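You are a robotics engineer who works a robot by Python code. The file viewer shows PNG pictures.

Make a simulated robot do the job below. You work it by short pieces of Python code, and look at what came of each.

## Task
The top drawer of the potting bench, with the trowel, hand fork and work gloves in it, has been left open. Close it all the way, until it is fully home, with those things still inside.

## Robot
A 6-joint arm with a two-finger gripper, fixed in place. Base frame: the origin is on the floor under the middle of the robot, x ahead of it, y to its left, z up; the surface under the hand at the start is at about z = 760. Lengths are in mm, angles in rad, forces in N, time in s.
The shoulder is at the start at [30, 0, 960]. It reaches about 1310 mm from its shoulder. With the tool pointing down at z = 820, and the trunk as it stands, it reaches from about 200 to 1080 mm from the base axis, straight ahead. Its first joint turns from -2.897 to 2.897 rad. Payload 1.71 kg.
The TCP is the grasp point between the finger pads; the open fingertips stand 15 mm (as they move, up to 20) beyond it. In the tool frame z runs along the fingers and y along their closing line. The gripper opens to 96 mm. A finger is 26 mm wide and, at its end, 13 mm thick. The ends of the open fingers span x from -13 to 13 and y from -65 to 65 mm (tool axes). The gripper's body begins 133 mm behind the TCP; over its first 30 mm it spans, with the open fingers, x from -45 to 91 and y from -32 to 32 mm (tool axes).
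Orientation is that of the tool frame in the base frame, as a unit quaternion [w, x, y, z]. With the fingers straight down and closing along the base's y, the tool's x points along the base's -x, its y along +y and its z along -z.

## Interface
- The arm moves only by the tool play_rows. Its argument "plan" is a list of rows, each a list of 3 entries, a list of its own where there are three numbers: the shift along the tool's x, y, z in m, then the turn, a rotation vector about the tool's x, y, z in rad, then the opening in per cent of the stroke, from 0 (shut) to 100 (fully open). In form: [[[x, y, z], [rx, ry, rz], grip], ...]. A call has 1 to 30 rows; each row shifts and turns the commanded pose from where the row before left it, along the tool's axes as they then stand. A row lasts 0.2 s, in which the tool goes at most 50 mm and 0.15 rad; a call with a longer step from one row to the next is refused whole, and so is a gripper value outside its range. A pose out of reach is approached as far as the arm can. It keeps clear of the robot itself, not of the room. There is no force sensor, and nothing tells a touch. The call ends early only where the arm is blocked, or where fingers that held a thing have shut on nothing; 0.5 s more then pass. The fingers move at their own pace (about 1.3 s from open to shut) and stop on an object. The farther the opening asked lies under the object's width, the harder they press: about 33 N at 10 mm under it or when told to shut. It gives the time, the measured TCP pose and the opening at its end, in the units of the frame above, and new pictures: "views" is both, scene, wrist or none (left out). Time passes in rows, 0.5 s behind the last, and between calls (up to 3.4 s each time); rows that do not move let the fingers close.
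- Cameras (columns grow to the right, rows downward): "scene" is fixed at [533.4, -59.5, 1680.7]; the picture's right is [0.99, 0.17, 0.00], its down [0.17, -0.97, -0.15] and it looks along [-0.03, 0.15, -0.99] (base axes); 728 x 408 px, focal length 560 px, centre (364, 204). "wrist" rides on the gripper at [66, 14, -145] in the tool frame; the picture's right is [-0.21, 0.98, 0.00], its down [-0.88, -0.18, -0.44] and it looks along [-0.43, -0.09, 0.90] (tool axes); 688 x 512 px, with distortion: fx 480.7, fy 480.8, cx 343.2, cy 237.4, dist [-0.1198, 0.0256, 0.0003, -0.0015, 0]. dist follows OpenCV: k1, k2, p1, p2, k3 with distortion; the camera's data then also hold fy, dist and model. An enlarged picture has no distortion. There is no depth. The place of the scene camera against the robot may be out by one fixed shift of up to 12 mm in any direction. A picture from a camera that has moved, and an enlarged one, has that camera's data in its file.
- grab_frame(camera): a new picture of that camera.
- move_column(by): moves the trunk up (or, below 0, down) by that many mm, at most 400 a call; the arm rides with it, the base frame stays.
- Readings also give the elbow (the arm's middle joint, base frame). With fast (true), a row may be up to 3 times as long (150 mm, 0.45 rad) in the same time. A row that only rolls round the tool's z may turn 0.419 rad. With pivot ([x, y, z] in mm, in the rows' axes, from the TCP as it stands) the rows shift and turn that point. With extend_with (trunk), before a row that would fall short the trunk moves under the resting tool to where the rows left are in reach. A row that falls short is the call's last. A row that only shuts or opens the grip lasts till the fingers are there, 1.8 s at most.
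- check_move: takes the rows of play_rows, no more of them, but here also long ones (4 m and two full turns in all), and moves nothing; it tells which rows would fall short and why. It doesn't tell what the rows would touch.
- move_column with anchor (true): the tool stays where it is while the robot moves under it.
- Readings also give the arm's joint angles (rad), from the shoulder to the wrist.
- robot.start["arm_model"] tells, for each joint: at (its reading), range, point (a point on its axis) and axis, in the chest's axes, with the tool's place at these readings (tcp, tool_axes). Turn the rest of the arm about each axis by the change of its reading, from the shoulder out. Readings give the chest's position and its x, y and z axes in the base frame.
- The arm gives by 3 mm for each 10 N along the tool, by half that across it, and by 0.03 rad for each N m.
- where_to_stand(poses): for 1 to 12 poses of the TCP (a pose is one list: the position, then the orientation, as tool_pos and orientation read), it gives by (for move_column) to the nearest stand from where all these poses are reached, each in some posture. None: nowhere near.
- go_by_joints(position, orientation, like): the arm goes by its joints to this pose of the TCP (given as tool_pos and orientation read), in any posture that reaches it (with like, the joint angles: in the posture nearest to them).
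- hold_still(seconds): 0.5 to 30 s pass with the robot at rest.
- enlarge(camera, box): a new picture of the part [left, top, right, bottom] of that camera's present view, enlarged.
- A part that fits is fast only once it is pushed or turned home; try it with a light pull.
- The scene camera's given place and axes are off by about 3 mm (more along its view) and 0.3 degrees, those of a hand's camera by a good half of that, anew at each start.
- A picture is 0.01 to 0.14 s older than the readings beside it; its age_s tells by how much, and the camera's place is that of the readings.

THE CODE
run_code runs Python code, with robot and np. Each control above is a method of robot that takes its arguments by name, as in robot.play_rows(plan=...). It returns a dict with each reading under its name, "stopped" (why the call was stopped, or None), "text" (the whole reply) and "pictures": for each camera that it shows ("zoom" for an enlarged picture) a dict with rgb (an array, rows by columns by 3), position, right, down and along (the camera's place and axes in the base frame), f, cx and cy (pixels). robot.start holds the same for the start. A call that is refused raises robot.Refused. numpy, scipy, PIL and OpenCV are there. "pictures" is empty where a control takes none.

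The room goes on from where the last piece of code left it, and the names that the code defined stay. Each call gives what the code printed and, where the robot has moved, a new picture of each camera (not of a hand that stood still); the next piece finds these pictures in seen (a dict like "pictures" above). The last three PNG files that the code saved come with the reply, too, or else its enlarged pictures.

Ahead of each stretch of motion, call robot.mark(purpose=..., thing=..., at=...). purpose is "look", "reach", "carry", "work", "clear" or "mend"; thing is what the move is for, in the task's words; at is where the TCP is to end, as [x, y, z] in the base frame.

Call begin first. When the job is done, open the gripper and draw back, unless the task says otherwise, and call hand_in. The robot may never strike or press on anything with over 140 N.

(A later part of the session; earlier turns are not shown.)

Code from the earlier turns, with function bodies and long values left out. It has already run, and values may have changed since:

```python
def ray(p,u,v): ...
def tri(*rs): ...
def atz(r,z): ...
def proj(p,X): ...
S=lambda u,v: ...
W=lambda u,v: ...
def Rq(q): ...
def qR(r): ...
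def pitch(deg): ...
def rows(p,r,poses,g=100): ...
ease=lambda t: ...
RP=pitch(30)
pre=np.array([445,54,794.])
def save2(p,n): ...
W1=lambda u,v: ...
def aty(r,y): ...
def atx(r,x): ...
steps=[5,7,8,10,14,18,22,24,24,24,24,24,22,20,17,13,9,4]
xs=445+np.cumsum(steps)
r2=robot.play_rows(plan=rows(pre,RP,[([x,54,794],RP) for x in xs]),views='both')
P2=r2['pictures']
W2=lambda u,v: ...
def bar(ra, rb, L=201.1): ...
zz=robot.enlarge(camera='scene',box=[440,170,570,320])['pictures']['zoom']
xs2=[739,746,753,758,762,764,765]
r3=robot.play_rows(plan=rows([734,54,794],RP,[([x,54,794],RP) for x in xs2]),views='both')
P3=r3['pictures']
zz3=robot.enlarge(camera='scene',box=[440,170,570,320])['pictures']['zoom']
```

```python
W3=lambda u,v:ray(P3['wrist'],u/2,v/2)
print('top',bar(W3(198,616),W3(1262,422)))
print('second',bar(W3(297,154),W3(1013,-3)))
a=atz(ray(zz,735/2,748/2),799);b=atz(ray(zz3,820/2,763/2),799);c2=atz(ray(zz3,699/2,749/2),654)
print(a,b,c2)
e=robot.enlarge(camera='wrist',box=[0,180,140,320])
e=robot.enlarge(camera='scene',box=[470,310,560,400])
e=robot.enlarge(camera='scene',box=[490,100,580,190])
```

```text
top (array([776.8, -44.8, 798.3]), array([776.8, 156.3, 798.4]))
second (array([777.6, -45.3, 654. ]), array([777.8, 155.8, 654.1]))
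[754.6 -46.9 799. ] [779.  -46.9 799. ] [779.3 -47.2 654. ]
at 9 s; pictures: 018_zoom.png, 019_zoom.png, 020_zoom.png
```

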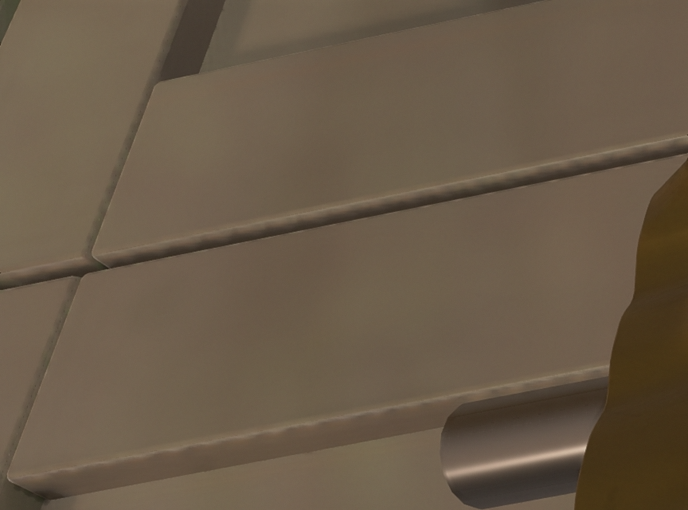

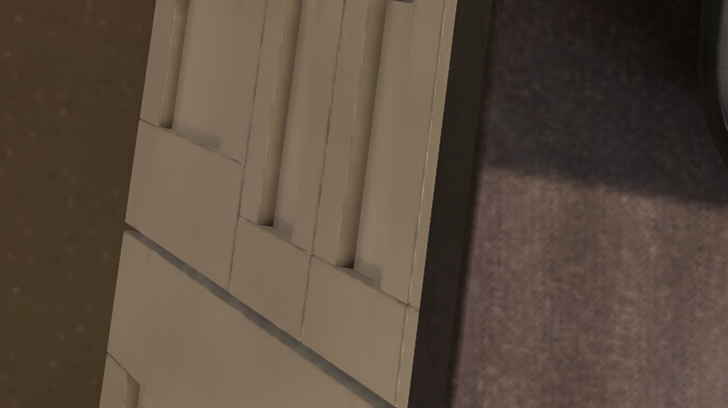

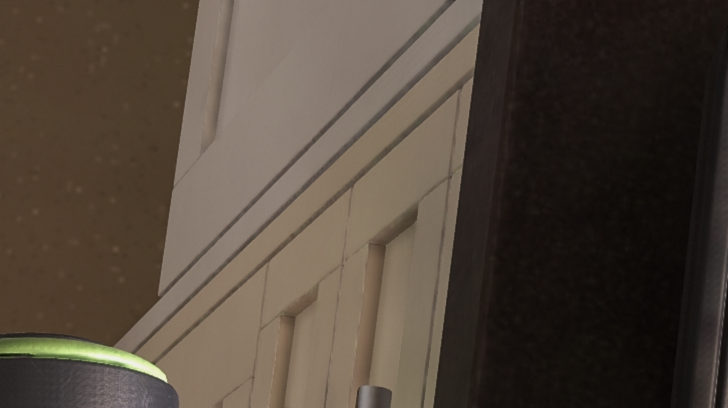

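```python
a=np.array([765,54,794.]);b=np.array([645,54,835.]);c=np.array([700,54,794.])
back=[]
for i in range(1,8):
    t=ease(i/7);back.append(((1-t)**2*a+2*t*(1-t)*c+t*t*b,RP))
robot.mark(purpose='clear',thing='top drawer',at=b.tolist())
r4=robot.play_rows(plan=rows(a,RP,back),views='both')
print(r4['text']);P4=r4['pictures'];save2(P4['wrist'],'w4.png')
zz4=robot.enlarge(camera='scene',box=[440,170,570,320])['pictures']['zoom']
save2(zz4,'z4.png')
```

```text
clock: 11.3
tool_pos: [643.9, 53.2, 834.3]
orientation: [0.258, 0.001, 0.966, 0.0]
finger_gap: 96.0
joint angles: [-0.129, 0.264, 0.0, 2.56, -0.082, 1.044, 0.15]
elbow: [160.0, 17.0, 1441.7]
joints allow a turn about the tool's z of: [2.793, -3.142]
trunk travel left (down, up): [-127.0, 263.0]
chest position: [9.3, -8.5, 960.8]
chest axes: [[1.0, 0.0001, -0.0091], [0.0, 1.0, 0.0079], [0.0091, -0.0079, 0.9999]]
at 11 s; pictures: scene, wrist, w4.png, z4.png
```

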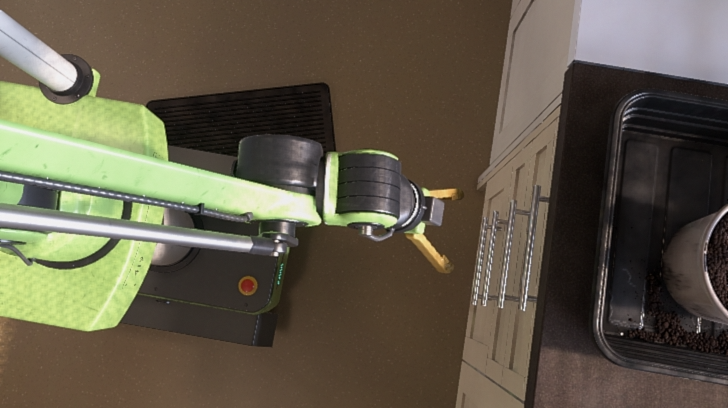

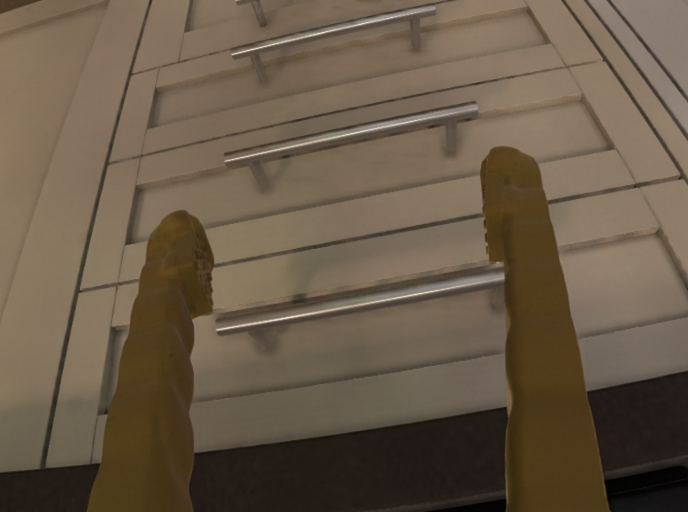

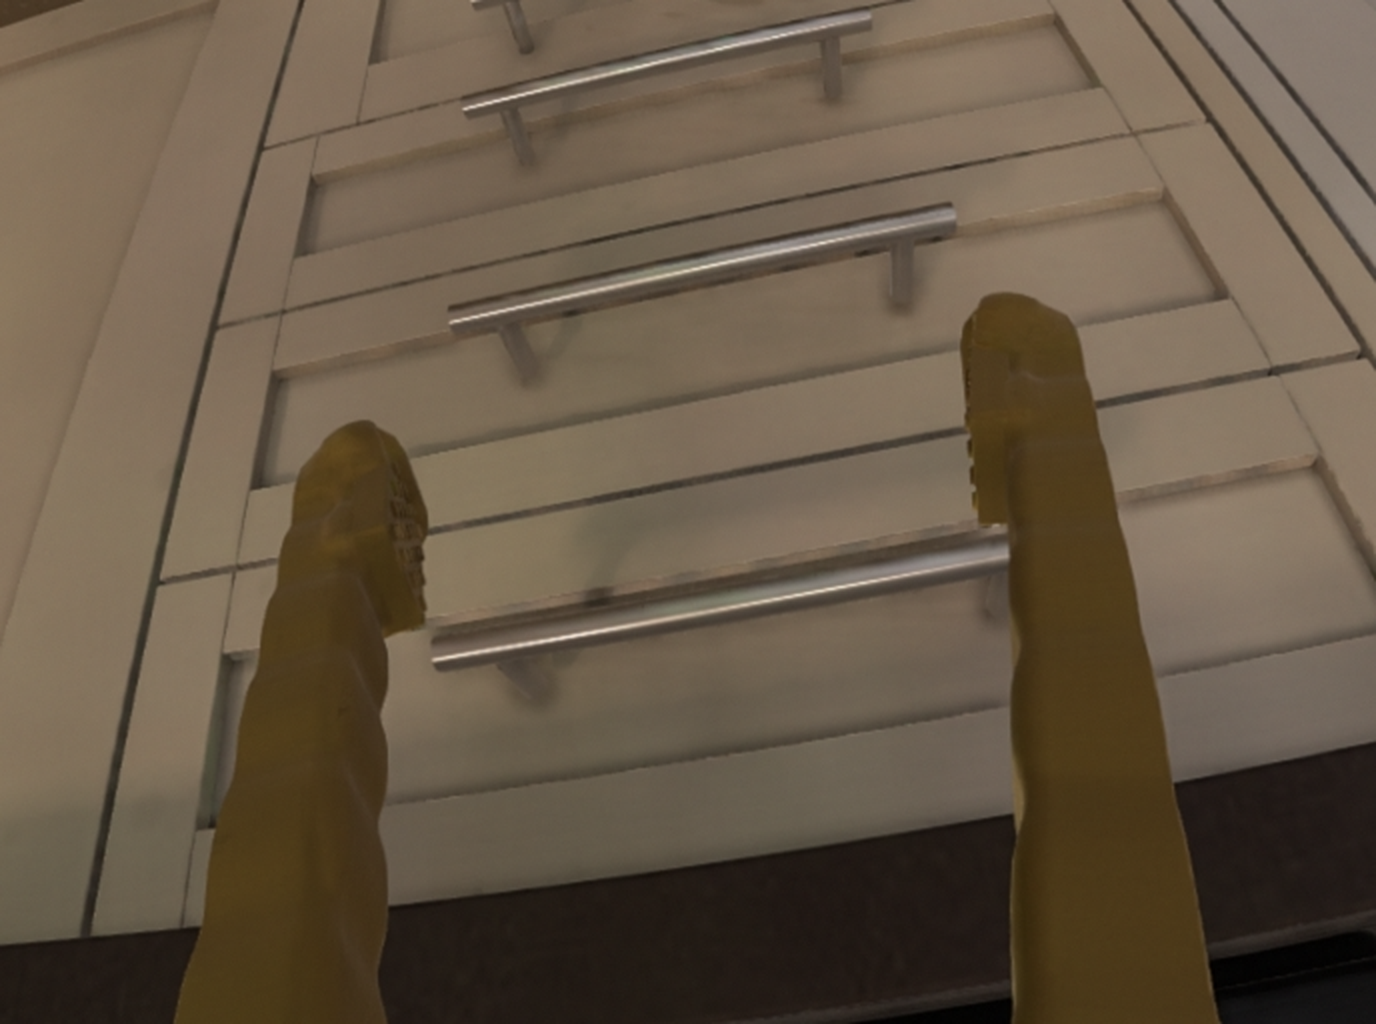

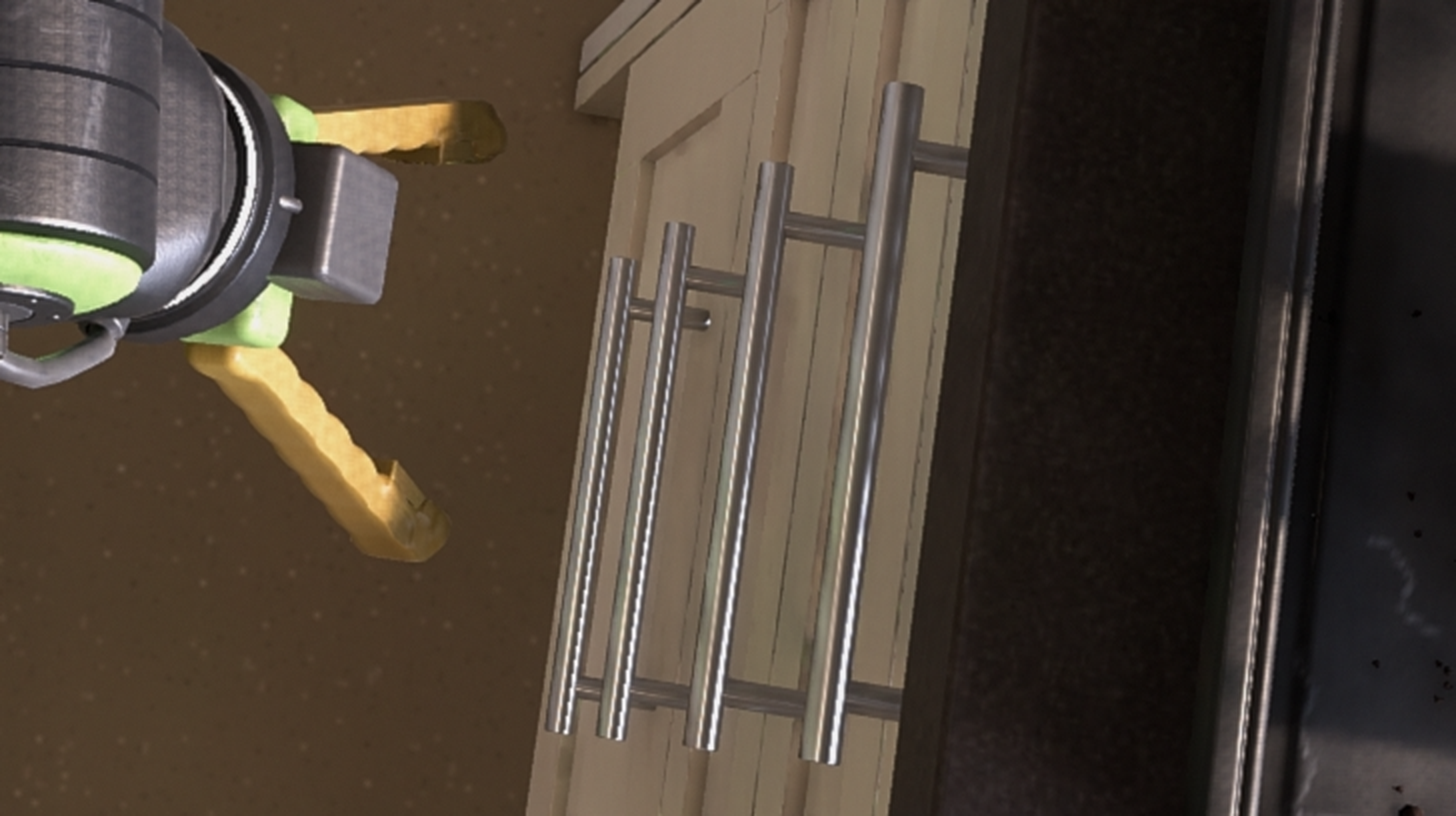

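Request:
hand_in()

```text
Handed in.
```

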